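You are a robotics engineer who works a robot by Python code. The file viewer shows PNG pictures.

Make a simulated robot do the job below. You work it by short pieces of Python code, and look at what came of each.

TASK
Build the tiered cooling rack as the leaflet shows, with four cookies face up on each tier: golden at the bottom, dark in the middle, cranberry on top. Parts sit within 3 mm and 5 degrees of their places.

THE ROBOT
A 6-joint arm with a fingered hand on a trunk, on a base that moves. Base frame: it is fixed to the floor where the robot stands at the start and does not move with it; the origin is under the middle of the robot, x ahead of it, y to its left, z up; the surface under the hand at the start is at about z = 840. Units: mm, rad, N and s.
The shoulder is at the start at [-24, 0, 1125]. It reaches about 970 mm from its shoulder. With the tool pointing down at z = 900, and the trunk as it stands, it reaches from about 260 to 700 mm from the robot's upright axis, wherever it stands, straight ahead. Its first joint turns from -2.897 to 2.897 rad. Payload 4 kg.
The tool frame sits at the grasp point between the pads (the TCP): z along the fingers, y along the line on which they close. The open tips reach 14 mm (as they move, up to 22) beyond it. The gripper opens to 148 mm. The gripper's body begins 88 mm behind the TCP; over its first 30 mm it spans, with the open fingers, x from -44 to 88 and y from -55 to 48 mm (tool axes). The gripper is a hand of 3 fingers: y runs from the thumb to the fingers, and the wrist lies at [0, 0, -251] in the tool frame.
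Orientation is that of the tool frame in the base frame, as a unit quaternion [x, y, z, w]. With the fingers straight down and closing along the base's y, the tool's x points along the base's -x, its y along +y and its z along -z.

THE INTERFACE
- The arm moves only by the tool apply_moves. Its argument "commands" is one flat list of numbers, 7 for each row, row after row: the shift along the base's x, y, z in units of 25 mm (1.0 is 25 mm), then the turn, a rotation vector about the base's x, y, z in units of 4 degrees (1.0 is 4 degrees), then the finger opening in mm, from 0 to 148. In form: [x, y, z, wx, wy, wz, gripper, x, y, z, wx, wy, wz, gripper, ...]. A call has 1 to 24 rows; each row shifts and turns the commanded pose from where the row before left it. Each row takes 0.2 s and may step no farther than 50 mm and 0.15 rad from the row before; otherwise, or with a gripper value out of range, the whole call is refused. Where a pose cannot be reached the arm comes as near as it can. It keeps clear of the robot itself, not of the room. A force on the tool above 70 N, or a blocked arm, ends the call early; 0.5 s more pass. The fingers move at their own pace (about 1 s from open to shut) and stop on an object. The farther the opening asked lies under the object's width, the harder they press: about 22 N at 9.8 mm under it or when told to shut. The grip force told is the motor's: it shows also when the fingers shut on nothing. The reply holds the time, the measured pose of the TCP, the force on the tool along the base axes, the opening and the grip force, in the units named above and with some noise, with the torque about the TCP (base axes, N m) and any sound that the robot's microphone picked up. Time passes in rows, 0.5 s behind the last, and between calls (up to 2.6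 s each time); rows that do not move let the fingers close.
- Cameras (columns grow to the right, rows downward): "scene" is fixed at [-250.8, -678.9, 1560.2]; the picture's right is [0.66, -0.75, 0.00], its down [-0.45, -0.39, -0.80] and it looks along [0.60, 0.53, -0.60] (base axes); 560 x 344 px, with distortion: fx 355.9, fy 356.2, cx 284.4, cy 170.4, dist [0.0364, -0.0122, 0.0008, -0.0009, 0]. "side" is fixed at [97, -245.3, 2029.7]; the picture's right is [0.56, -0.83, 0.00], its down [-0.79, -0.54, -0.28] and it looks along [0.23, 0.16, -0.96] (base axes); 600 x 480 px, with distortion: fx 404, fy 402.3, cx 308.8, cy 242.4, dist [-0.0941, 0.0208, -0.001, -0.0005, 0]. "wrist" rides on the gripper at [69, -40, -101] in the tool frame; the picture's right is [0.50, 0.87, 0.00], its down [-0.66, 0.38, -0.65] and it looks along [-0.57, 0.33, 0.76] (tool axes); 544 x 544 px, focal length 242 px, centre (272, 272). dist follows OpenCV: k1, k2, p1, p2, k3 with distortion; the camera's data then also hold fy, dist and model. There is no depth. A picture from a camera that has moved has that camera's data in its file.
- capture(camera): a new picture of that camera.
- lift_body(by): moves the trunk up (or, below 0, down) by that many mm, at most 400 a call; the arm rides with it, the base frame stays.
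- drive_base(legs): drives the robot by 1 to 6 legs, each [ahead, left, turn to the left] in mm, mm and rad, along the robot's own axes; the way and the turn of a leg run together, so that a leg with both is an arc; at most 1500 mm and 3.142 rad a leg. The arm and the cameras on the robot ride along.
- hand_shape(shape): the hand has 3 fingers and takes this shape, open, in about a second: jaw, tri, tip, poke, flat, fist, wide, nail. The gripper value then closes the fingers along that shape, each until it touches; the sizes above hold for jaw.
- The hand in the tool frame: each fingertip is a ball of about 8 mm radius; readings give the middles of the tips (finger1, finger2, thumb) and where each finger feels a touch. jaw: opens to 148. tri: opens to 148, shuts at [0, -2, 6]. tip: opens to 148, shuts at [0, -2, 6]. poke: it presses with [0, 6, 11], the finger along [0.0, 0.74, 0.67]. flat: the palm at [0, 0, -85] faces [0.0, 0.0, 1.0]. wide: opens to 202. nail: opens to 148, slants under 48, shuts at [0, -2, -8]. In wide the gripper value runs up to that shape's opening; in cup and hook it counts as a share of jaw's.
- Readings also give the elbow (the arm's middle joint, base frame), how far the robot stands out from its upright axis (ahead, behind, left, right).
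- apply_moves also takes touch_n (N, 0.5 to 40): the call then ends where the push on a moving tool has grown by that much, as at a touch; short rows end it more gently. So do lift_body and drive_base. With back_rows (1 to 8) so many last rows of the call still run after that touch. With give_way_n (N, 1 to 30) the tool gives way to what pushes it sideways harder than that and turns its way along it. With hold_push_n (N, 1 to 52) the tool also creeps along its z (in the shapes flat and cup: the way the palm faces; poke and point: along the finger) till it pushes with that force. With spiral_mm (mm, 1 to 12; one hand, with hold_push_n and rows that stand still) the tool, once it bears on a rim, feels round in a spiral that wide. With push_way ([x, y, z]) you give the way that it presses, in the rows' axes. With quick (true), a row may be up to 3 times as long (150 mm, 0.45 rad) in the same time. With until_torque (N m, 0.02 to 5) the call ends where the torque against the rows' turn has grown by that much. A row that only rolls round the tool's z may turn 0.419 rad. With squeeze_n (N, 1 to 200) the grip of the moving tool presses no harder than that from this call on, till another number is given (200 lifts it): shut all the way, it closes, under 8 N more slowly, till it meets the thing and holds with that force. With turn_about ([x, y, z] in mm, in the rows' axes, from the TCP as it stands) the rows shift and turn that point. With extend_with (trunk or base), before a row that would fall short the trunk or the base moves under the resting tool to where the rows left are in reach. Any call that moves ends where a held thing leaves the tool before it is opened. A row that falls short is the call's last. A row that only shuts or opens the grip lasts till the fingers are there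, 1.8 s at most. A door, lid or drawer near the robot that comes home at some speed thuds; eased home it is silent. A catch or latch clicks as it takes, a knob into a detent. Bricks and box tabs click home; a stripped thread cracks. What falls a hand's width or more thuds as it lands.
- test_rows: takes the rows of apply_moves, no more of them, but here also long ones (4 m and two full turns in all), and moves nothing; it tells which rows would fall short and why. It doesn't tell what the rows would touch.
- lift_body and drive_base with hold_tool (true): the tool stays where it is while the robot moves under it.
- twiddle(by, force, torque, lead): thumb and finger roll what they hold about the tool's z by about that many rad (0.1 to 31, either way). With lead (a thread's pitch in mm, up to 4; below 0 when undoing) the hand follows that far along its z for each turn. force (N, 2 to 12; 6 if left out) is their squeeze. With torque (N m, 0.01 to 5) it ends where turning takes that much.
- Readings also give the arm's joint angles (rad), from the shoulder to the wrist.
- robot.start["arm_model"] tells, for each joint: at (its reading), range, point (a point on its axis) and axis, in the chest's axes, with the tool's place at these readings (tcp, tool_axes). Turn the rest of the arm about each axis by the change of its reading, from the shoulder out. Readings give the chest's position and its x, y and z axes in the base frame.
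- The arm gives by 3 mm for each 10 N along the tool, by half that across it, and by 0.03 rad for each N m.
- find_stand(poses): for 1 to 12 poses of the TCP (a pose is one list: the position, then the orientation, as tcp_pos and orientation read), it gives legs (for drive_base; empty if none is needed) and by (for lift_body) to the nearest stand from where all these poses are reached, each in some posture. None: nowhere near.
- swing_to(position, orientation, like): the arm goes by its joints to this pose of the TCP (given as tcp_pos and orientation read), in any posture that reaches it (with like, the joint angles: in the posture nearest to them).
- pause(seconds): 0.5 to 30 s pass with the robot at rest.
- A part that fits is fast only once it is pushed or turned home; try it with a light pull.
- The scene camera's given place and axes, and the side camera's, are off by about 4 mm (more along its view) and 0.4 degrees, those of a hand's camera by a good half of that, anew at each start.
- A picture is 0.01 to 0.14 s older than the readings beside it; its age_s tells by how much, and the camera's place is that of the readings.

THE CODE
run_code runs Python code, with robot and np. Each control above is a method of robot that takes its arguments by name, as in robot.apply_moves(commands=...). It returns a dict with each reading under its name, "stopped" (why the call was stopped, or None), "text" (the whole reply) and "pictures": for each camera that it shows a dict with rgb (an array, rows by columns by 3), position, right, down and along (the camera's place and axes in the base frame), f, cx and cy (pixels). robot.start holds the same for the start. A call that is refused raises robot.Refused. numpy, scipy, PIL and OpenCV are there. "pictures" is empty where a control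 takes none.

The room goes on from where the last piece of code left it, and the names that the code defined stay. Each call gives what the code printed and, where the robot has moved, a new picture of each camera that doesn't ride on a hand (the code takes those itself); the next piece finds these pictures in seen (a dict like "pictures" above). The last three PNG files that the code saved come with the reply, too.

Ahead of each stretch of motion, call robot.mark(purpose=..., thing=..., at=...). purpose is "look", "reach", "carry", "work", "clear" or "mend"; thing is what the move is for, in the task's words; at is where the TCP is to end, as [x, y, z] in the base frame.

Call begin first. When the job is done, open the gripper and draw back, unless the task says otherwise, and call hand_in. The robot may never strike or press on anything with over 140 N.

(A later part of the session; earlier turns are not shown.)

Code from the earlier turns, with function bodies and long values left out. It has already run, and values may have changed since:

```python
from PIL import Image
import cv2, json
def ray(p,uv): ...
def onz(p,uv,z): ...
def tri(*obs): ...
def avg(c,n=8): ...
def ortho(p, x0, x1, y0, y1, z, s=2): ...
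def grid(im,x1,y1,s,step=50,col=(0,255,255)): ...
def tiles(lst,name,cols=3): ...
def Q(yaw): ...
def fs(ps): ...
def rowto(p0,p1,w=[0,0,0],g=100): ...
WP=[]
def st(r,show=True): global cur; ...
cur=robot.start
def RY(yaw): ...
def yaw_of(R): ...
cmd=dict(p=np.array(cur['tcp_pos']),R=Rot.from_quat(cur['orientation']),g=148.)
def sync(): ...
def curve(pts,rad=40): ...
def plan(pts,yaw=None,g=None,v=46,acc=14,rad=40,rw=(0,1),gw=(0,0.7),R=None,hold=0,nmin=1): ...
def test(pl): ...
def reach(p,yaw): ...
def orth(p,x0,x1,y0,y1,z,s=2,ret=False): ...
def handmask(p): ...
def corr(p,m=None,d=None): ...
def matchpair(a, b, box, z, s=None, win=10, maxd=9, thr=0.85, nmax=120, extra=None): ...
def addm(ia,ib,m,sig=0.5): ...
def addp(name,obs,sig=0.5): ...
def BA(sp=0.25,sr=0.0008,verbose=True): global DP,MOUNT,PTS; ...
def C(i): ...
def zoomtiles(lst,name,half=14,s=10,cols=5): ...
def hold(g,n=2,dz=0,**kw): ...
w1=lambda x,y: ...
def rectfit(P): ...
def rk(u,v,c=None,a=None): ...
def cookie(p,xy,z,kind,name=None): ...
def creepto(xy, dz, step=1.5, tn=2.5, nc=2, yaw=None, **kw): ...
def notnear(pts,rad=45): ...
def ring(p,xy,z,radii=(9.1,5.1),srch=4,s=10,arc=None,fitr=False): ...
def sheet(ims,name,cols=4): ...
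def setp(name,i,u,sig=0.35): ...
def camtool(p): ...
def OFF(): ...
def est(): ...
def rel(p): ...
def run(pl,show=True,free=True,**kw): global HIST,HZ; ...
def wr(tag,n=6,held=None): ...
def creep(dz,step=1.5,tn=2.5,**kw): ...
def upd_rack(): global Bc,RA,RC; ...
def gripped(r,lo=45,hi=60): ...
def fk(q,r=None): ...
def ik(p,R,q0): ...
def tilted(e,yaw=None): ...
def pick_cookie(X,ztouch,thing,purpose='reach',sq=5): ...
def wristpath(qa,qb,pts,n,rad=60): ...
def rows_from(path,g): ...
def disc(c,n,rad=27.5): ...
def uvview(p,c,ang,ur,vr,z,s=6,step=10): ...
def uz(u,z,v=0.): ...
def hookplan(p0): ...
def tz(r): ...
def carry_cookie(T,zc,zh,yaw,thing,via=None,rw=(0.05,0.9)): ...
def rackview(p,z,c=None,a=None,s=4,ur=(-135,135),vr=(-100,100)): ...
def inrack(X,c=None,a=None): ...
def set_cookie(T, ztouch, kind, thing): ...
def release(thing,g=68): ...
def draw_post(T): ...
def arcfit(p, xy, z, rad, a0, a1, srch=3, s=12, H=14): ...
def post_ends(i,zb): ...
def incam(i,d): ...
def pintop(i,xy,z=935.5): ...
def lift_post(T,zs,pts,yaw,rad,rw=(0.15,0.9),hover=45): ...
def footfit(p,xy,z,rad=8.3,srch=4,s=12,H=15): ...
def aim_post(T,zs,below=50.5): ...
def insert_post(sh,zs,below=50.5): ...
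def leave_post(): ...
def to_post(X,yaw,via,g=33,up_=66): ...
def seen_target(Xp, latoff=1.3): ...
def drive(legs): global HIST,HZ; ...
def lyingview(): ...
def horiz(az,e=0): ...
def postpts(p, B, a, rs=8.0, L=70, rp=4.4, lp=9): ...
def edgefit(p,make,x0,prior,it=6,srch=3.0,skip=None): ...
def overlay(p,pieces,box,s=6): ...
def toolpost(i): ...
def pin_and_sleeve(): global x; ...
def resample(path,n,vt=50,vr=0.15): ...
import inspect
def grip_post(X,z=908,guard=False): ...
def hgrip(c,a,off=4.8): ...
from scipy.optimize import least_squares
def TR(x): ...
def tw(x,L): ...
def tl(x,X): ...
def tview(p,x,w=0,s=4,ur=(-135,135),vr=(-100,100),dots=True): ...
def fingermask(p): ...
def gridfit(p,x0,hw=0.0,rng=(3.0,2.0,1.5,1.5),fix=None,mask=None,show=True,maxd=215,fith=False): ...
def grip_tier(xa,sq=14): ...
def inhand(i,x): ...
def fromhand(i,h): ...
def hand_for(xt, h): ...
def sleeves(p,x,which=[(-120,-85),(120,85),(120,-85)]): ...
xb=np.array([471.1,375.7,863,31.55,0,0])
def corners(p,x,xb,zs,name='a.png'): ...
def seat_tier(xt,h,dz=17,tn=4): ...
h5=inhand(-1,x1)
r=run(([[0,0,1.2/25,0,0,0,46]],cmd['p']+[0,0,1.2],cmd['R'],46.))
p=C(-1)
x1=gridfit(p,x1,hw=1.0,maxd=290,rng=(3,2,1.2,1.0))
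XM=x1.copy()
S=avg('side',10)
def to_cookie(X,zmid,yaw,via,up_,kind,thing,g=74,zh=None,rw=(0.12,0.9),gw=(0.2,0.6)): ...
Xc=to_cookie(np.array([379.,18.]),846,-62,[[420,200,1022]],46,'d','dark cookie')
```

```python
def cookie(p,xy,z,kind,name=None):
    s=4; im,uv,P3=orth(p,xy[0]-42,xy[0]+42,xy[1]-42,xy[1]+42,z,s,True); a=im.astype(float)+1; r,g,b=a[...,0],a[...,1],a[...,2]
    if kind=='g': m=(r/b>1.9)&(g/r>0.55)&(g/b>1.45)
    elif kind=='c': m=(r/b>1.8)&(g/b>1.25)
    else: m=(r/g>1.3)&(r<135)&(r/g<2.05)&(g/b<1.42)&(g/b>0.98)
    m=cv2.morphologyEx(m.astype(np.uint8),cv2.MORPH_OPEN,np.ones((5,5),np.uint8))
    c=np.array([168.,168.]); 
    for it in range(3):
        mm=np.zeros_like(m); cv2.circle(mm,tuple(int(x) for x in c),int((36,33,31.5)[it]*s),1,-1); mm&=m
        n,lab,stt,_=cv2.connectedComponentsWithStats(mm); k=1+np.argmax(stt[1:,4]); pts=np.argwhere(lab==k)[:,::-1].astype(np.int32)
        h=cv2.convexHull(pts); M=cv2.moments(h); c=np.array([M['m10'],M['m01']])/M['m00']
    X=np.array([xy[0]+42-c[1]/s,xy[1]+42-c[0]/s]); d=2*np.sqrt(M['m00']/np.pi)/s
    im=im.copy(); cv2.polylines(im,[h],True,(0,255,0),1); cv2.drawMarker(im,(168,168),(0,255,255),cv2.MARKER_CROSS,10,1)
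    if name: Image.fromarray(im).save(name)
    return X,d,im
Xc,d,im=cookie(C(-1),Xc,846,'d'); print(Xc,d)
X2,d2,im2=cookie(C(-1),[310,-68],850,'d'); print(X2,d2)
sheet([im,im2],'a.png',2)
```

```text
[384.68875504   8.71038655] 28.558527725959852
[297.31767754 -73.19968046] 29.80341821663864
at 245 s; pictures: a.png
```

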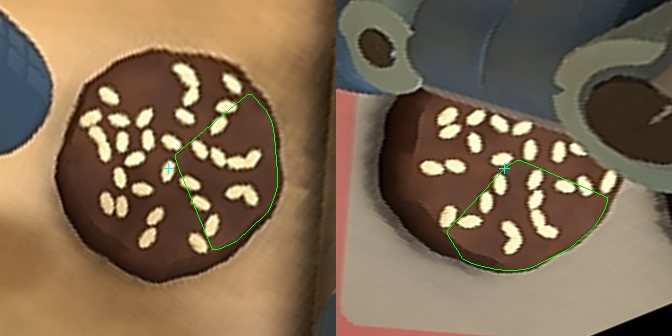

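```python
def cookie(p,xy,z,kind,name=None,srch=9):
    s=4; im,uv,P3=orth(p,xy[0]-42,xy[0]+42,xy[1]-42,xy[1]+42,z,s,True); a=cv2.GaussianBlur(im.astype(np.float32),(0,0),1.2)+1; r,g,b=a[...,0],a[...,1],a[...,2]
    if kind=='g': m=(r/b>1.9)&(g/r>0.55)&(g/b>1.45)
    elif kind=='c': m=(r/b>1.9)&(g/b>1.3)&(r/g>1.25)
    else: m=(r/g>1.25)&(r<140)&(r/g<2.3)&(g/b<1.5)&(r>b*1.3)
    m=m.astype(np.float32); th=np.radians(np.arange(0,360,5)); c_,s_=np.cos(th),np.sin(th)
    def ringv(c,rs): return cv2.remap(m,(c[0]+rs[:,None]*s*c_).astype(np.float32),(c[1]+rs[:,None]*s*s_).astype(np.float32),cv2.INTER_LINEAR)
    g_=168+np.arange(-srch*s,srch*s+1,2.); ri=np.arange(22,26.6,1.); ro=np.arange(28.5,33,1.)
    c=np.array(max(((x,y) for x in g_ for y in g_),key=lambda c:ringv(c,ri).mean()-ringv(c,ro).mean()))
    rs=np.arange(20,35,0.25); K=np.r_[np.ones(10),-np.ones(10)]/10
    for it in range(2):
        V=ringv(c,rs); E=np.array([np.correlate(V[:,k],K,'valid') for k in range(len(th))]); j=E.argmax(1); q=E.max(1); re=rs[j]+9.5*0.25; ok=q>0.55
        P=np.stack([c[0]+re*s*c_,c[1]+re*s*s_],1)[ok]
        sol=least_squares(lambda x:np.r_[np.hypot(*(P-x[:2]).T)/s-x[2],(x[2]-27.3)*1.5],np.r_[c,27.3],loss='cauchy',f_scale=1.0).x; c=sol[:2]
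    X=np.array([xy[0]+42-c[1]/s,xy[1]+42-c[0]/s]); im=im.copy()
    for u in P: cv2.circle(im,(int(u[0]),int(u[1])),1,(0,255,0),-1)
    cv2.circle(im,(int(c[0]*8),int(c[1]*8)),int(sol[2]*s*8),(0,255,255),1,cv2.LINE_AA,3)
    if name: Image.fromarray(im).save(name)
    return X,2*sol[2],im
Xc,d,im=cookie(C(-1),[385.6,24.6],846,'d'); print(Xc,d)
X2,d2,im2=cookie(C(-1),[310,-68],850,'d'); print(X2,d2)
X3,d3,im3=cookie(C(7),[373,-222],850,'c'); print(X3,d3)
sheet([im,im2,im3],'a.png',3)
```

```text
[387.05427954  23.70046684] 53.585404452838766
[310.60784886 -69.08939005] 52.78317150520154
[ 376.69016683 -221.09615256] 59.729552028900585
at 245 s; pictures: a.png
```

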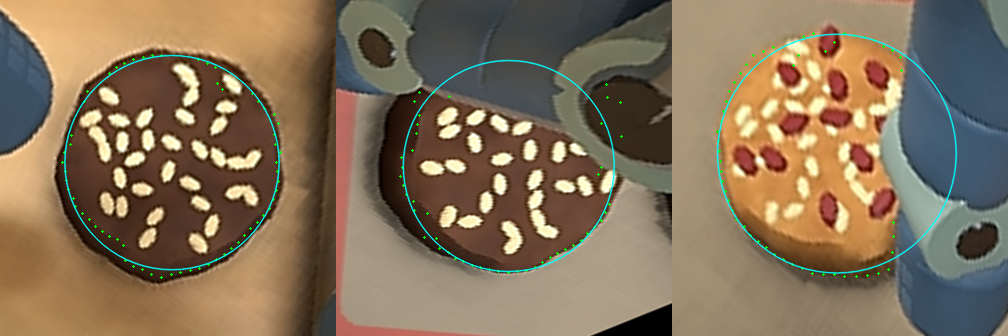

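```python
im=orth(C(-1),385.6-42,385.6+42,24.6-42,24.6+42,846,4)
print([tuple(int(v) for v in im[200,x]) for x in range(48,90,3)])
print([tuple(int(v) for v in im[y,165]) for y in range(255,295,3)])
print([tuple(int(v) for v in im[y,165]) for y in range(38,70,3)])
print([tuple(int(v) for v in im[168,x]) for x in range(268,296,3)])
```

```text
[(170, 137, 99), (157, 125, 90), (147, 116, 84), (134, 105, 77), (122, 99, 78), (29, 10, 0), (48, 26, 15), (54, 31, 20), (58, 34, 21), (62, 35, 24), (65, 39, 27), (70, 44, 32), (72, 45, 32), (73, 46, 33)]
[(77, 49, 34), (77, 49, 34), (77, 49, 34), (71, 45, 31), (71, 45, 33), (66, 41, 29), (60, 38, 25), (54, 34, 23), (34, 13, 0), (102, 74, 50), (151, 118, 83), (144, 107, 70), (146, 109, 70), (153, 114, 75)]
[(204, 160, 106), (209, 166, 111), (224, 182, 130), (208, 168, 125), (85, 49, 16), (73, 38, 13), (95, 61, 42), (97, 63, 45), (96, 61, 44), (95, 60, 45), (95, 60, 46)]
[(86, 56, 42), (89, 59, 45), (88, 58, 44), (73, 45, 30), (83, 55, 35), (163, 134, 104), (165, 133, 98), (156, 124, 88), (149, 118, 82), (143, 112, 78)]
at 245 s; pictures: none, as the robot has not moved
```

```python
def cmask(r,g,b,kind):
    if kind=='g': return (r/b>1.9)&(g/r>0.55)&(g/b>1.45)
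    if kind=='c': return (r/b>1.9)&(g/b>1.3)&(r/g>1.25)
    return (r/g>1.45)&(r<150)&((r/g<2.3)|(r<55))&(g/b>1.15)
def cookie(p,xy,z,kind,name=None,srch=9):
    s=4; im,uv,P3=orth(p,xy[0]-42,xy[0]+42,xy[1]-42,xy[1]+42,z,s,True); a=cv2.GaussianBlur(im.astype(np.float32),(0,0),1.2)+1
    m=cmask(a[...,0],a[...,1],a[...,2],kind).astype(np.float32); th=np.radians(np.arange(0,360,5)); c_,s_=np.cos(th),np.sin(th)
    def ringv(c,rs): return cv2.remap(m,(c[0]+rs[:,None]*s*c_).astype(np.float32),(c[1]+rs[:,None]*s*s_).astype(np.float32),cv2.INTER_LINEAR)
    g_=168+np.arange(-srch*s,srch*s+1,2.); ri=np.arange(22,26.6,1.); ro=np.arange(28.5,33,1.)
    c=np.array(max(((x,y) for x in g_ for y in g_),key=lambda c:ringv(c,ri).mean()-ringv(c,ro).mean()))
    rs=np.arange(20,35,0.25); K=np.r_[np.ones(10),-np.ones(10)]/10
    for it in range(2):
        V=ringv(c,rs); E=np.array([np.correlate(V[:,k],K,'valid') for k in range(len(th))]); j=E.argmax(1); q=E.max(1); re=rs[j]+9.5*0.25; ok=q>0.55
        P=np.stack([c[0]+re*s*c_,c[1]+re*s*s_],1)[ok]
        sol=least_squares(lambda x:np.r_[np.hypot(*(P-x[:2]).T)/s-x[2],(x[2]-27.6)*1.5],np.r_[c,27.3],loss='cauchy',f_scale=1.0).x; c=sol[:2]
    X=np.array([xy[0]+42-c[1]/s,xy[1]+42-c[0]/s]); im=im.copy()
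    for u in P: cv2.circle(im,(int(u[0]),int(u[1])),1,(0,255,0),-1)
    cv2.circle(im,(int(c[0]*8),int(c[1]*8)),int(sol[2]*s*8),(0,255,255),1,cv2.LINE_AA,3)
    if name: Image.fromarray(im).save(name)
    return X,2*sol[2],im
Xc,d,im=cookie(C(-1),[385.6,24.6],846,'d'); print(Xc,d)
assert np.linalg.norm(Xc-[386.3,24.5])<1.5 and 54<d<58
def seen(Xc,latoff=1.0):
    a=np.radians(yaw_of(cmd['R'])+120); return est()[:2]+np.array(Xc[:2])-latoff*np.array([np.cos(a),np.sin(a)])-WP[-1]['tcp'][:2]
r=pick_cookie(seen(Xc),855.3,'dark cookie'); print(r['text'])
W=wr('dark1 gripped'); X2,d2,im2=cookie(C(-1),Xc,846,'d'); print(X2,d2,X2-W['tcp'][:2]); sheet([im,im2],'a.png',2)
```

```text
[386.72877637  24.49515798] 56.61983207974355
t 248.3 p [387.4, 23.3, 855.0] ypr [-61.85   0.1   -0.06] F [0.7, 0.4, 0.0] T [-0.02, 0.0, 0.01] w 73.4 g 0.0 stop stopped in row 5: the force on the tool changed by as much as was asked; the commanded pose now lies on the row's line, as far along as the tool got
t 249.2 p [387.5, 23.3, 855.0] ypr [-61.85   0.16   0.04] F [0.0, -1.2, 0.3] T [-0.01, -0.01, 0.0] w 51.2 g 4.7 stop None
   ['touch: [[23.8, 15.2, 6.6], [-24.9, 15.5, 8.2], [0.3, -26.6, 5.4]]']
   tips [[29.7, 17.8, 5.9], [-28.6, 16.9, 5.8], [0.1, -32.7, 6.3]]
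time_s: 249.2
tcp_pos: [387.5, 23.3, 855.0]
orientation: [0.514, 0.858, 0.001, -0.001]
contact_force: [0.0, -1.2, 0.3]
mean force: [-0.04, 0.4, 0.91]
wrist_torque: [-0.01, -0.01, 0.0]
width: 51.2
gripper_force: 4.7
shape: jaw
fingertips: [[29.7, 17.8, 5.9], [-28.6, 16.9, 5.8], [0.1, -32.7, 6.3]]
touch: [[23.8, 15.2, 6.6], [-24.9, 15.5, 8.2], [0.3, -26.6, 5.4]]
joint angles: [0.052, 0.449, 0.0, 2.21, 0.028, 0.351, -0.607]
elbow: [233.6, 39.4, 1419.2]
joints allow a turn about the tool's z of: [3.491, -2.443]
trunk travel left (down, up): [-275.0, 42.0]
robot x, y, heading: [19.3, 55.1, -0.035]
stands out: [433.0, 278.0, 353.0, 260.0]
chest position: [-32.0, 58.3, 1128.7]
chest axes: [[0.9905, -0.0365, -0.1322], [0.0368, 0.9993, 0.0], [0.1322, -0.0049, 0.9912]]
stops so far: 1
[387.01450102  24.34367733] 57.652562549246255 [0.41415849 0.9745682 ]
at 249 s; pictures: scene, side, a.png
```

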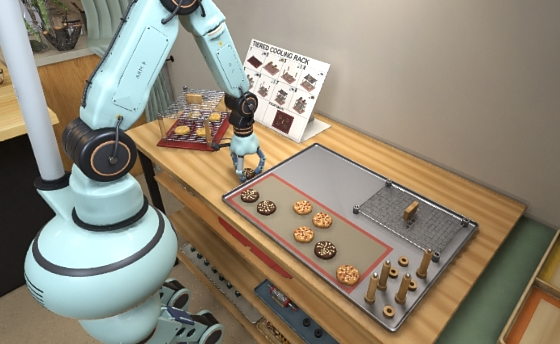

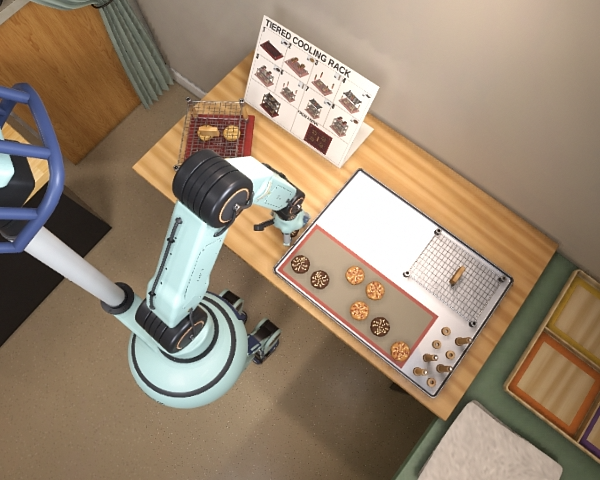

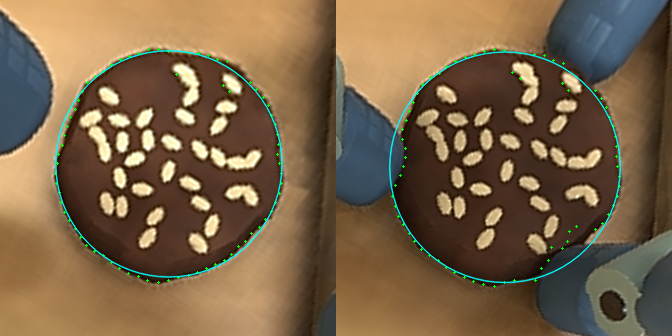

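```python
def carry2(T,zt,yaw,thing,via,rads=None,rw=(0.05,0.9),lim=7.4):
    robot.mark(purpose='carry',thing=thing,at=[float(T[0]),float(T[1]),zt])
    z0=tz(cur); r=run(plan([cmd['p']+[0,0,12]],acc=8),show=False); z1=tz(r); print('   touch z',z0,z1,r['width'])
    assert ((z0+z1)/2).max()<lim and gripped(r), 'weak grip'
    return carry3(T,zt,yaw,via,rads,rw)
def carry3(T,zt,yaw,via,rads=None,rw=(0.05,0.9)):
    pts=[rel(v) for v in via]+[rel([T[0],T[1],zt+14])]
    pl=plan(pts,yaw=yaw,rad=rads or [60]*(len(via)-1)+[15],rw=rw,hold=1,acc=12); test(pl); r=run(pl); assert gripped(r); return r
def place(x,u,v): return tw(x,[u,v,0])[:2]
T=place(XM,-60,42); print(T)
r=carry2(T,971.8,-63.5,'dark cookie',[[388,40,905],[392,150,997],[T[0],T[1]-6,997]],rads=[30,60,12])
W=wr('dark1 over place',n=8); p=C(-1); x1=gridfit(p,XM,hw=1.0,maxd=290,rng=(2,1.2,1.0)); X2,d2,im2=cookie(p,W['tcp'][:2],W['tcp'][2]-9.5,'d'); print(X2,d2,X2-W['tcp'][:2],tl(x1,np.r_[X2,960]))
Image.fromarray(np.hstack([W['rgb'],np.pad(im2,((0,208),(0,0),(0,0)))])).save('a.png')
```

```text
[398.15856246 380.15779361]
   touch z [6.6 8.2 5.4] [6.5 5.9 6.1] 51.3
14 rows: every row is in reach
t 253.2 p [398.1, 378.4, 984.9] ypr [-63.09   0.04  -0.16] F [0.4, 0.1, -1.3] T [0.0, 0.03, 0.0] w 51.3 g 5.1 stop None
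   reading-est [-0.  -1.7 -0.6]
   ['touch: [[24.0, 15.4, 6.7], [-24.2, 15.2, 6.2], [0.3, -26.8, 6.6]]']
   grid [471.66 374.75 955.05  31.3   -0.11  -0.09   1.  ] n 115 med 0.21 sd [0.15 0.13 0.21 0.06 0.07 0.16]
[399.22956367 379.71605994] 58.11091017236024 [1.30442501 0.63116648] [-59.30100826  41.85919645   5.13123194]
at 253 s; pictures: scene, side, a.png
```

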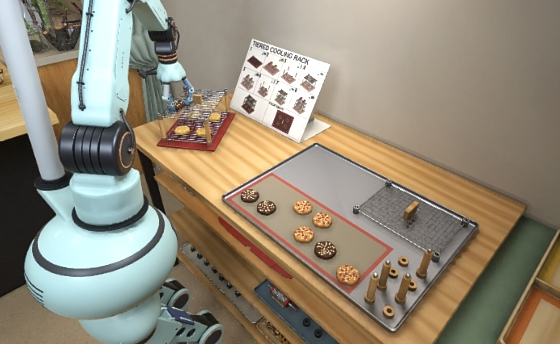

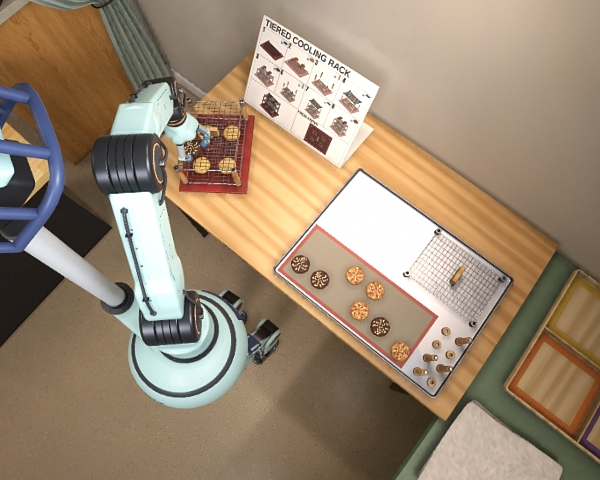

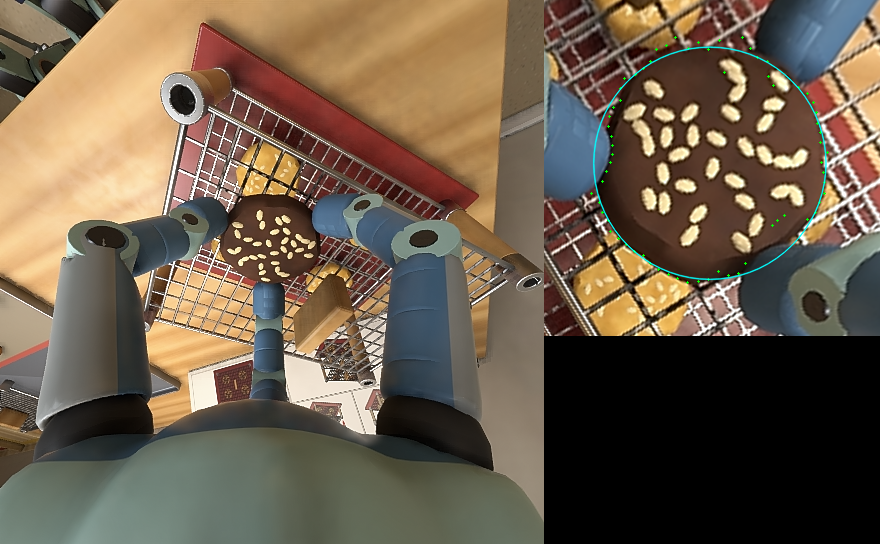

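```python
def set2(dlt,zt):
    assert np.linalg.norm(dlt)<6
    q=cmd['p']+np.r_[dlt,0]; q[2]=rel([0,0,zt+4])[2]
    run(plan([q],acc=7),show=False); r=creep(-9,step=1.3,tn=2); assert r['stopped'] and abs(r['tcp_pos'][2]-zt)<3.5; return r
def checkc(x,u,v,kind):
    W=wr('cookie set',n=8); p=C(-1); x1=gridfit(p,x,hw=1.0,maxd=290,rng=(2,1.2,1.0)); X2,d2,im2=cookie(p,place(x1,u,v),tw(x1,[u,v,7.5])[2],kind,srch=5)
    print('   cookie at',tl(x1,np.r_[X2,x1[2]])[:2].round(1),round(d2,1)); Image.fromarray(np.hstack([W['rgb'],np.pad(im2,((0,208),(0,0),(0,0)))])).save('b.png')
dlt=place(x1,-60,42)-(W['tcp'][:2]+[0.8,0.8]); print(dlt)
r=set2(dlt,971.8); release('dark cookie'); checkc(XM,-60,42,'d')
Xc=to_cookie(np.array([305.,-143.]),850,-3,[[385,170,1008]],32,'d','dark cookie',g=70,rw=(0.25,0.9))
```

```text
[-0.15327123 -0.4134729 ]
t 255.6 p [398.8, 379.3, 973.4] ypr [-63.34   0.     0.  ] F [-0.5, 0.6, 0.2] T [0.04, -0.01, 0.0] w 51.3 g 4.9 stop stopped in row 6: the force on the tool changed by as much as was asked; the commanded pose now lies on the row's line, as far along as the tool got
   grid [471.69 375.2  955.69  31.42  -0.01   0.25   1.  ] n 143 med 0.25 sd [0.16 0.16 0.21 0.08 0.08 0.15]
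   cookie at [-59.5  41.8] 58.7
15 rows: every row is in reach
t 260.4 p [303.9, -143.1, 896.2] ypr [-2.64 -0.11  0.  ] F [-1.0, -0.3, 0.6] T [0.02, 0.0, 0.0] w 69.6 g 0.1 stop None
   reading-est [-1.  -0.1 -0.4]
   cookie [ 306.2 -140.9] d 56.9 off [1.2 2.1]
at 260 s; pictures: scene, side, b.png, a.png
```

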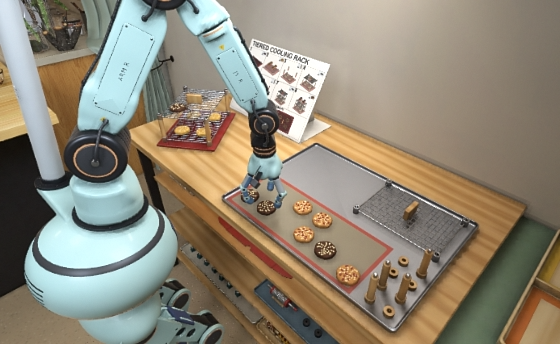

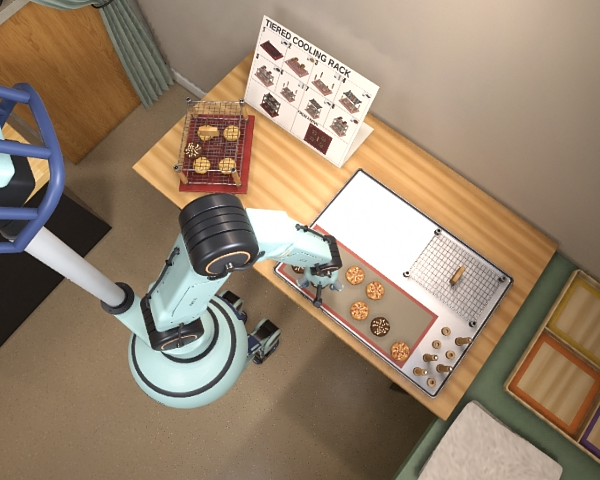

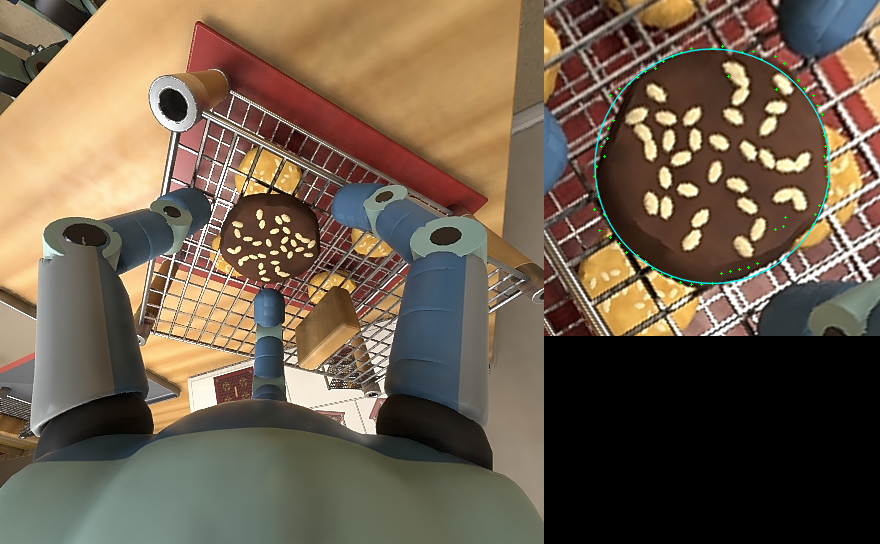

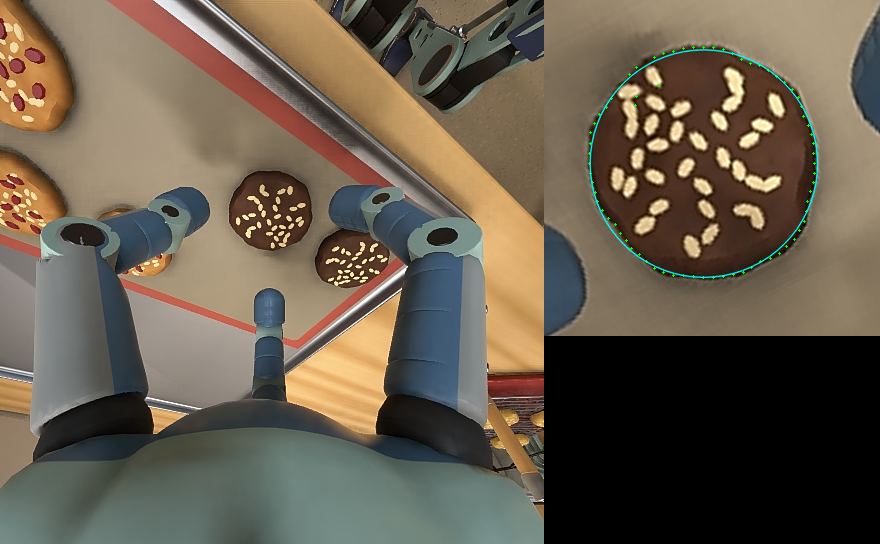

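```python
def held_off(kind,zmid):
    W=wr('cookie gripped'); X2,d2,im2=cookie(C(-1),W['tcp'][:2],zmid,kind,srch=4); o=W['Rt'].inv().apply(np.r_[X2-W['tcp'][:2],0]); print('   held offset',o[:2].round(1),round(d2,1)); return o,im2
def over_place(x,u,v,o,kind):
    W=wr('cookie over place',n=8); p=C(-1); x1=gridfit(p,x,hw=1.0,maxd=290,rng=(2,1.2,1.0)); X2,d2,im2=cookie(p,W['tcp'][:2],W['tcp'][2]-9.5,kind,srch=4)
    Xh=W['tcp'][:2]+W['Rt'].apply(o)[:2]; print('   seen-held',(X2-Xh).round(1),round(d2,1))
    if np.linalg.norm(X2-Xh)<2: Xh=(Xh+X2)/2
    Tp=place(x1,u,v)
    if np.linalg.norm(Tp-place(x,u,v))>2.5: print('   grid fit doubtful'); Tp=place(x,u,v)
    Image.fromarray(np.hstack([W['rgb'],np.pad(im2,((0,208),(0,0),(0,0)))])).save('a.png'); d=Tp-Xh; print('   shift',d.round(1)); return d
r=pick_cookie(seen(Xc),859.7,'dark cookie'); o,im=held_off('d',850)
T=place(XM,60,42)
r=carry2(T,973,6.5,'dark cookie',[[310,-125,905],[400,140,1019],[T[0]-2,T[1]-6,1019]],rads=[30,80,14])
dlt=over_place(XM,60,42,o,'d')
```

```text
Traceback (most recent call last):
  File "code113", line 10, in <module>
    r=pick_cookie(seen(Xc),859.7,'dark cookie'); o,im=held_off('d',850)
                  ~~~~^^^^
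TypeError: 'dict' object is not callable
at 260 s; pictures: none, as the robot has not moved
```

```python
def aimat(Xc,latoff=1.0):
    a=np.radians(yaw_of(cmd['R'])+120); return est()[:2]+np.array(Xc[:2])-latoff*np.array([np.cos(a),np.sin(a)])-WP[-1]['tcp'][:2]
r=pick_cookie(aimat(Xc),859.7,'dark cookie'); o,im=held_off('d',850)
T=place(XM,60,42)
r=carry2(T,973,6.5,'dark cookie',[[310,-125,905],[400,140,1019],[T[0]-2,T[1]-6,1019]],rads=[30,80,14])
dlt=over_place(XM,60,42,o,'d')
```

```text
t 263.1 p [306.5, -140.4, 860.1] ypr [-2.64  0.    0.  ] F [0.0, -0.3, 1.1] T [-0.03, -0.02, 0.02] w 70.0 g 0.1 stop stopped in row 5: the force on the tool changed by as much as was asked; the commanded pose now lies on the row's line, as far along as the tool got
t 264.3 p [306.5, -140.4, 860.1] ypr [-2.75  0.    0.  ] F [0.2, -0.4, 0.4] T [0.0, -0.01, -0.01] w 51.9 g 4.9 stop None
   ['touch: [[26.0, 15.6, 7.3], [-23.7, 13.6, 6.4], [1.3, -27.6, 6.4]]']
   tips [[30.1, 17.1, 6.4], [-28.7, 17.7, 5.7], [-0.1, -32.2, 6.4]]
   held offset [0.1 2.2] 57.8
   touch z [7.3 6.4 6.4] [6.9 5.8 6.3] 52.0
20 rows: every row is in reach
t 269.4 p [501.5, 443.9, 989.4] ypr [ 6.65 -0.02  0.34] F [0.9, -0.8, -0.6] T [0.04, 0.0, -0.02] w 51.6 g 5.0 stop None
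   reading-est [1.  0.9 1.6]
   ['touch: [[25.2, 14.3, 6.6], [-24.7, 13.2, 6.6], [1.1, -27.0, 5.7]]']
   grid [471.41 375.5  954.1   31.46  -0.08   0.14   1.  ] n 114 med 0.22 sd [0.15 0.13 0.34 0.08 0.21 0.22]
   seen-held [-0.5 -0.9] 57.5
   shift [ 0.2 -2.3]
at 269 s; pictures: scene, side, a.png
```

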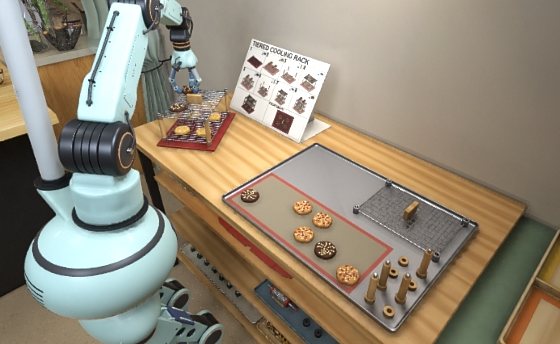

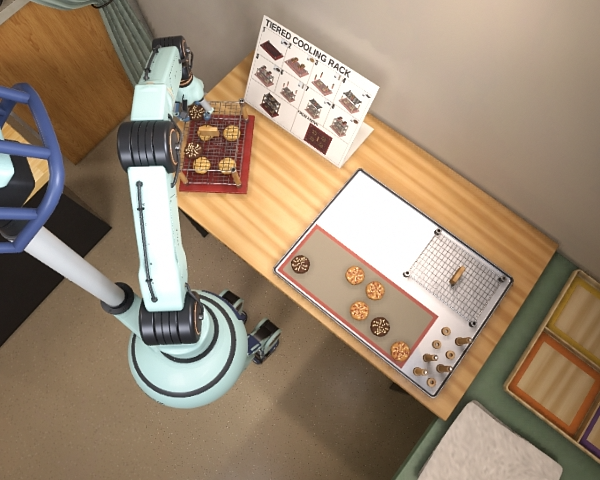

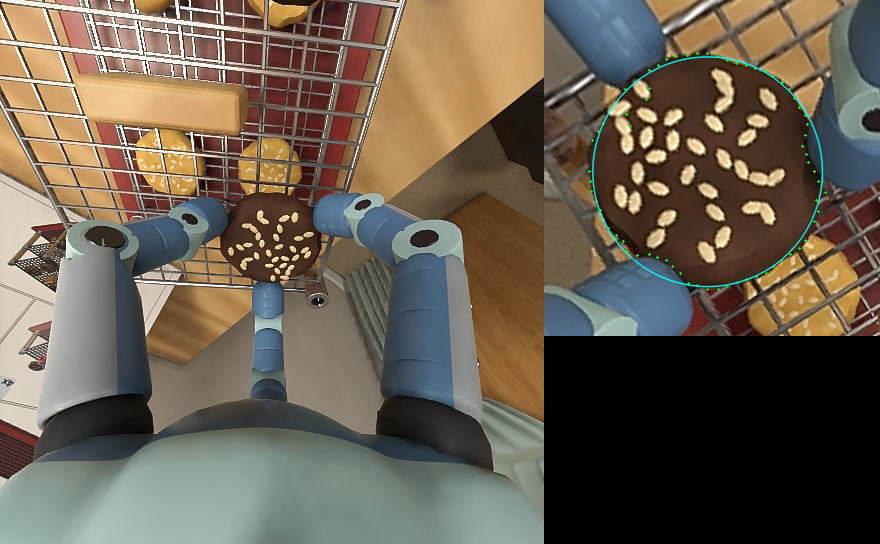

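```python
r=set2(dlt,973); release('dark cookie'); checkc(XM,60,42,'d')
Xc=to_cookie(np.array([311.,-68.]),850,-2,[[400,150,1019]],48,'d','dark cookie',g=70,rw=(0.25,0.9))
```

```text
t 272.1 p [501.4, 440.3, 971.3] ypr [ 6.65 -0.02  0.34] F [0.0, -0.5, 0.8] T [-0.02, -0.01, -0.02] w 52.3 g 5.0 stop stopped in row 6: the force on the tool changed by as much as was asked; the commanded pose now lies on the row's line, as far along as the tool got
   grid [472.06 375.44 953.36  31.46  -0.29   0.05   1.  ] n 115 med 0.2 sd [0.09 0.09 0.2  0.06 0.16 0.16]
   cookie at [59.6 42.4] 58.8
16 rows: every row is in reach
t 276.8 p [311.1, -68.5, 897.5] ypr [-1.6  -0.12 -0.11] F [0.1, 0.2, -0.2] T [-0.03, -0.02, 0.0] w 70.2 g 0.0 stop None
   reading-est [ 0.2 -0.4  0.2]
   cookie [312.4 -67. ] d 56.8 off [1.4 1. ]
at 277 s; pictures: scene, side, b.png, a.png
```

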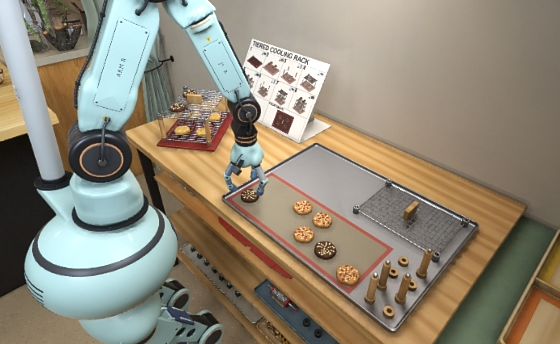

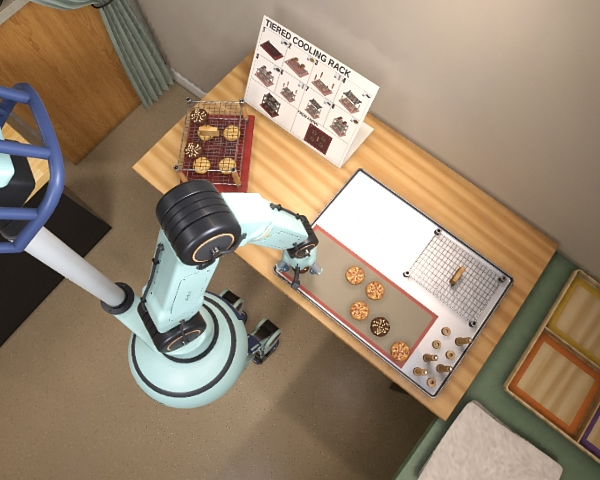

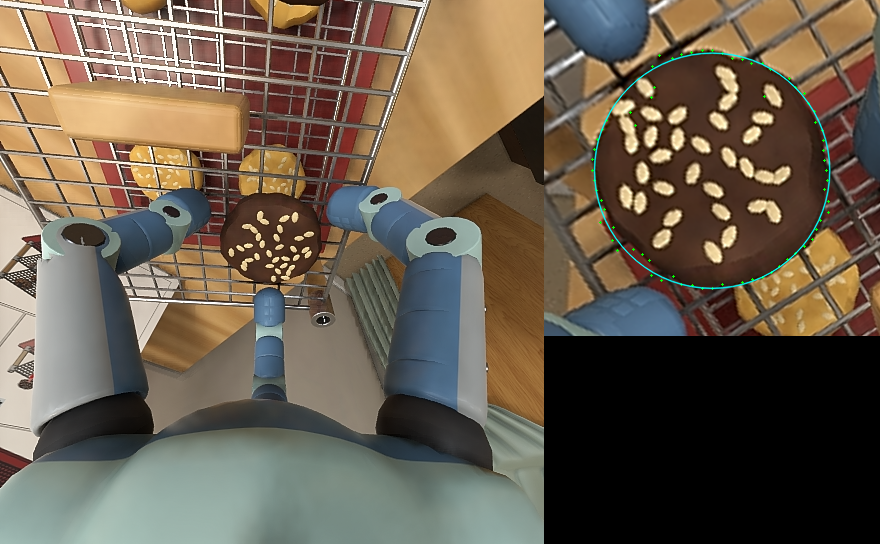

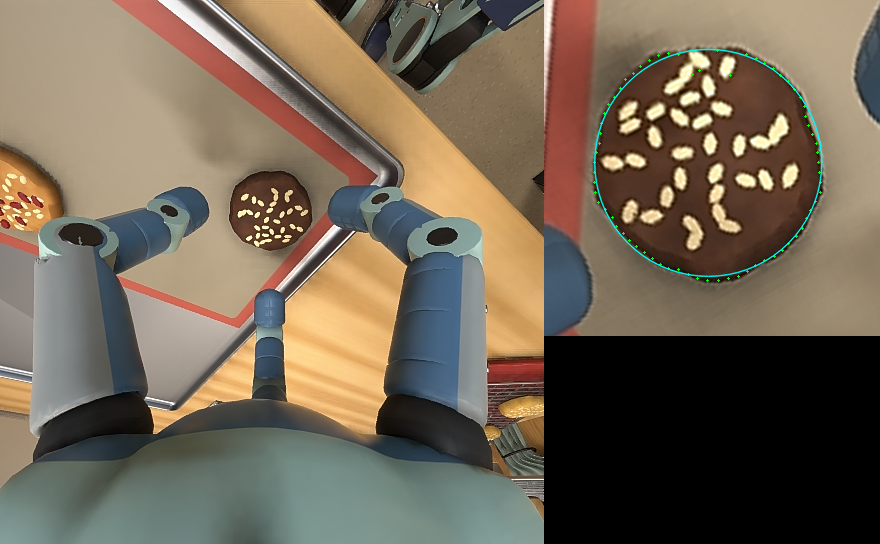

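```python
r=pick_cookie(aimat(Xc),859.7,'dark cookie'); o,im=held_off('d',850)
T=place(XM,60,-42)
r=carry2(T,972.3,-3.5,'dark cookie',[[320,-55,905],[490,170,999],[T[0]-1,T[1]-8,999]],rads=[30,120,12])
dlt=over_place(XM,60,-42,o,'d')
```

```text
t 279.4 p [313.3, -67.2, 859.3] ypr [-1.72 -0.12 -0.11] F [0.2, 0.3, 0.5] T [0.03, -0.02, 0.01] w 70.3 g 0.2 stop stopped in row 5: the force on the tool changed by as much as was asked; the commanded pose now lies on the row's line, as far along as the tool got
t 280.4 p [313.2, -67.2, 859.4] ypr [-1.72 -0.12 -0.11] F [-0.4, 0.3, 0.4] T [0.01, 0.03, 0.02] w 52.6 g 5.0 stop None
   ['touch: [[26.3, 14.4, 8.1], [-24.0, 13.4, 6.7], [1.9, -27.2, 6.4]]']
   tips [[30.1, 17.2, 5.2], [-28.9, 16.2, 4.8], [0.0, -32.5, 5.1]]
   held offset [0.  0.9] 57.6
   touch z [8.1 6.7 6.4] [6.1 5.7 5.3] 52.3
17 rows: every row is in reach
t 285.1 p [544.6, 370.3, 985.8] ypr [-3.21 -0.23 -0.11] F [-0.3, 0.5, 0.5] T [0.02, 0.02, 0.01] w 52.2 g 4.2 stop None
   reading-est [ 0.3 -1.1 -0.3]
   ['touch: [[24.8, 12.6, 5.6], [-23.6, 13.1, 5.5], [1.6, -28.5, 6.9]]']
   grid [471.48 375.55 954.82  31.58  -0.46  -0.12   1.  ] n 109 med 0.22 sd [0.09 0.11 0.28 0.08 0.26 0.27]
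   seen-held [-0.5 -0.7] 57.7
   shift [0.4 0.2]
at 285 s; pictures: scene, side, a.png
```

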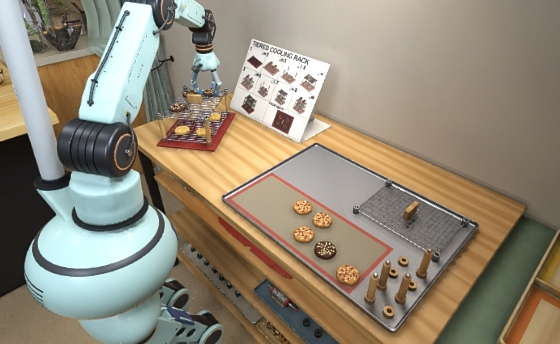

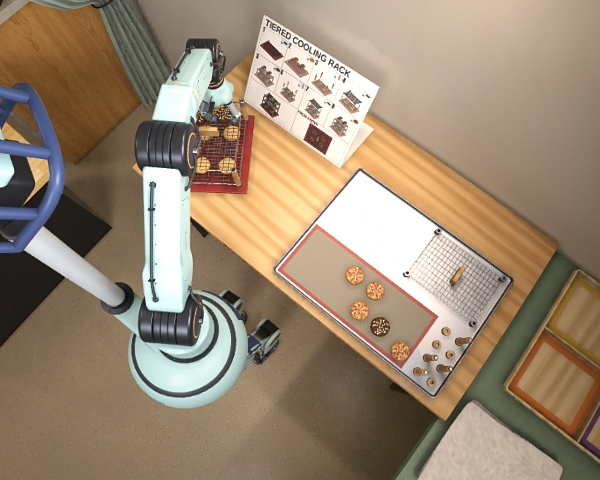

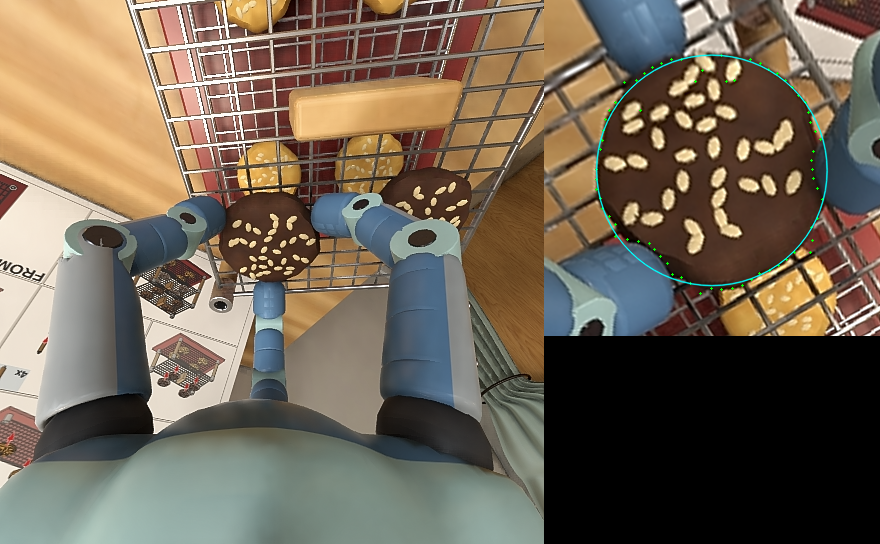

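```python
r=set2(dlt,972.3); release('dark cookie'); checkc(XM,60,-42,'d')
Xc=to_cookie(np.array([289.,-363.]),850,-8,[[470,130,1016]],46,'d','dark cookie',g=70,rw=(0.25,0.9))
```

```text
t 287.5 p [544.5, 370.5, 972.2] ypr [-3.21 -0.35 -0.1 ] F [0.6, 0.8, 0.7] T [-0.02, -0.02, 0.0] w 50.9 g 5.4 stop stopped in row 5: the force on the tool changed by as much as was asked; the commanded pose now lies on the row's line, as far along as the tool got
   grid [471.06 375.93 954.23  31.44  -0.28   0.21   1.  ] n 111 med 0.29 sd [0.14 0.2  0.38 0.11 0.26 0.25]
   cookie at [ 60.5 -42.2] 58.5
20 rows: every row is in reach
t 293.1 p [287.8, -363.0, 895.7] ypr [-7.91  0.14  0.33] F [-0.3, 0.2, 0.4] T [0.0, -0.03, -0.01] w 69.0 g 0.1 stop None
   reading-est [-1.1  0.1 -0.6]
   cookie [ 288.8 -361.8] d 56.6 off [-0.2  1.2]
at 293 s; pictures: scene, side, b.png, a.png
```

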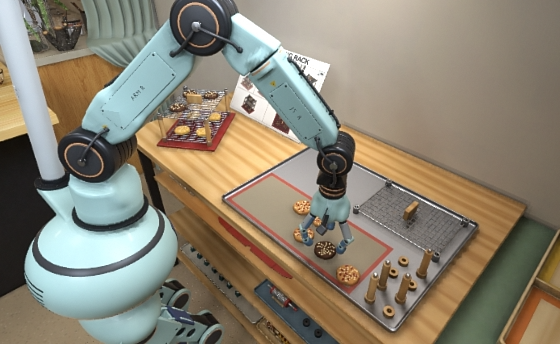

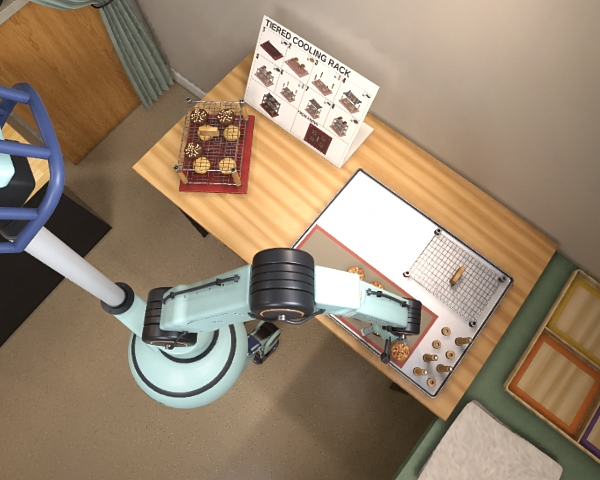

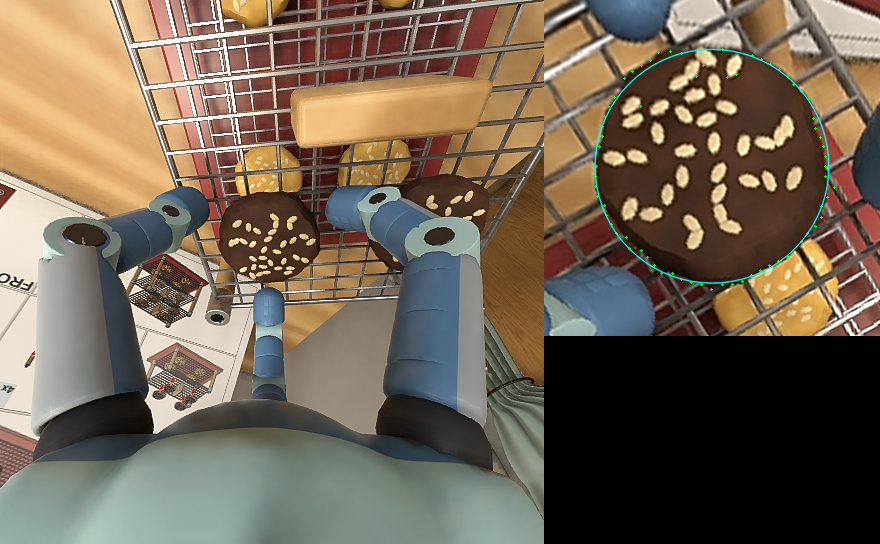

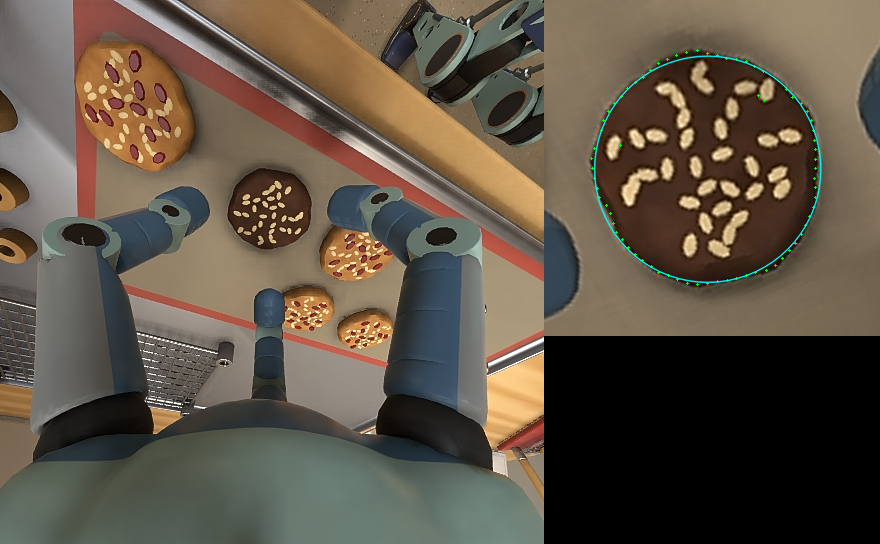

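```python
r=pick_cookie(aimat(Xc),859.7,'dark cookie'); o,im=held_off('d',850)
T=place(XM,-60,-42)
r=carry2(T,972.3,-53.5,'dark cookie',[[291,-355,897],[360,-60,915],[420,160,999],[T[0]-1,T[1]-8,999]],rads=[20,150,80,12])
dlt=over_place(XM,-60,-42,o,'d')
```

```text
t 295.9 p [288.8, -363.1, 860.3] ypr [-7.8   0.13  0.22] F [0.4, 0.8, 1.2] T [0.01, 0.01, -0.02] w 69.1 g 0.1 stop stopped in row 6: the force on the tool changed by as much as was asked; the commanded pose now lies on the row's line, as far along as the tool got
t 297.0 p [288.7, -363.0, 860.2] ypr [-7.8   0.13  0.22] F [-0.6, -0.7, 0.6] T [0.02, 0.01, -0.01] w 51.6 g 5.1 stop None
   ['touch: [[24.6, 15.5, 5.3], [-23.6, 14.9, 6.2], [0.3, -26.1, 4.9]]']
   tips [[30.0, 17.1, 6.1], [-30.4, 16.9, 6.3], [0.4, -32.1, 5.9]]
   held offset [-0.6  1.8] 57.8
   touch z [5.3 6.2 4.9] [5.9 5.9 5.2] 51.6
21 rows: every row is in reach
t 302.4 p [441.1, 308.4, 985.5] ypr [-53.23  -0.26   0.  ] F [-0.4, 1.1, -0.2] T [0.03, 0.01, 0.01] w 50.7 g 4.9 stop None
   reading-est [-1.  -0.2 -0.5]
   ['touch: [[24.4, 14.5, 5.9], [-23.1, 15.2, 5.6], [0.3, -25.5, 5.8]]']
   grid [471.96 375.84 954.12  31.53  -0.16   0.17   1.  ] n 116 med 0.31 sd [0.18 0.13 0.24 0.11 0.22 0.19]
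   seen-held [-0.3 -0.1] 57.6
   shift [-0.7  0.2]
at 302 s; pictures: scene, side, a.png
```

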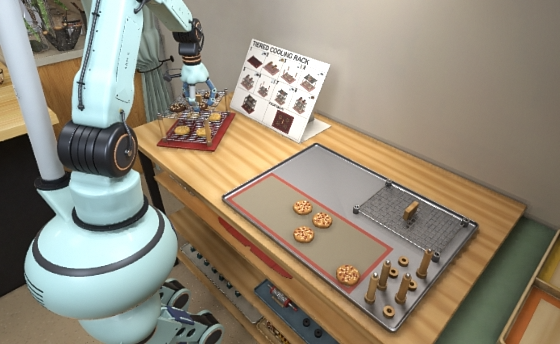

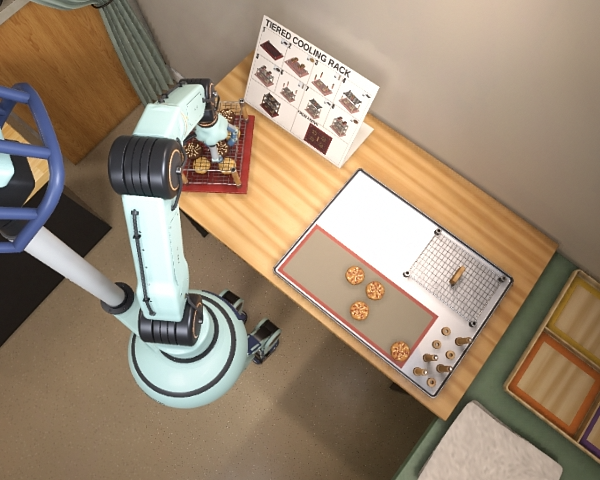

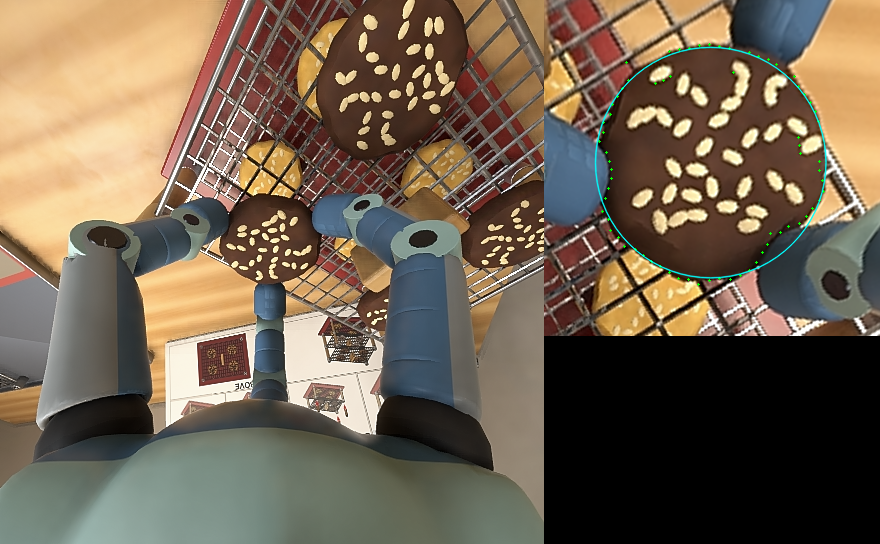

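```python
r=set2(dlt,972.3); release('dark cookie'); checkc(XM,-60,-42,'d')
SL={k:place(XM,*uv) for k,uv in dict(nr=(-120,-85),nl=(-120,85),fr=(120,-85),fl=(120,85)).items()}; print(SL)
for k in('fl','fr'):
    for z in(1016,1035,1045,1055,1065,1075): print(k,z,reach(np.r_[SL[k],z],0))
print(cur['chest position'],cur['chest axes'])
```

```text
t 304.9 p [441.7, 308.3, 971.6] ypr [-53.23  -0.1    0.05] F [-0.8, -0.5, 0.6] T [0.02, 0.0, 0.0] w 50.7 g 4.8 stop stopped in row 6: the force on the tool changed by as much as was asked; the commanded pose now lies on the row's line, as far along as the tool got
   grid [471.6  375.54 954.65  31.54  -0.23  -0.     1.  ] n 104 med 0.39 sd [0.33 0.2  0.37 0.15 0.21 0.25]
   cookie at [-59.2 -42.7] 58.5
{'nr': array([413.45912466, 240.53380729]), 'nl': array([324.52959014, 385.41744085]), 'fr': array([617.99924962, 366.08336522]), 'fl': array([529.0697151 , 510.96699878])}
fl 1016 every row is in reach
fl 1035 every row is in reach
fl 1045 every row is in reach
fl 1055 every row is in reach
fl 1065 every row is in reach
fl 1075 every row is in reach
fr 1016 every row is in reach
fr 1035 every row is in reach
fr 1045 every row is in reach
fr 1055 every row is in reach
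fr 1065 every row is in reach
fr 1075 every row is in reach
[-32.0, 58.3, 1128.7] [[0.9905, -0.0365, -0.1322], [0.0368, 0.9993, 0.0], [0.1321, -0.0049, 0.9912]]
at 306 s; pictures: scene, side, b.png
```

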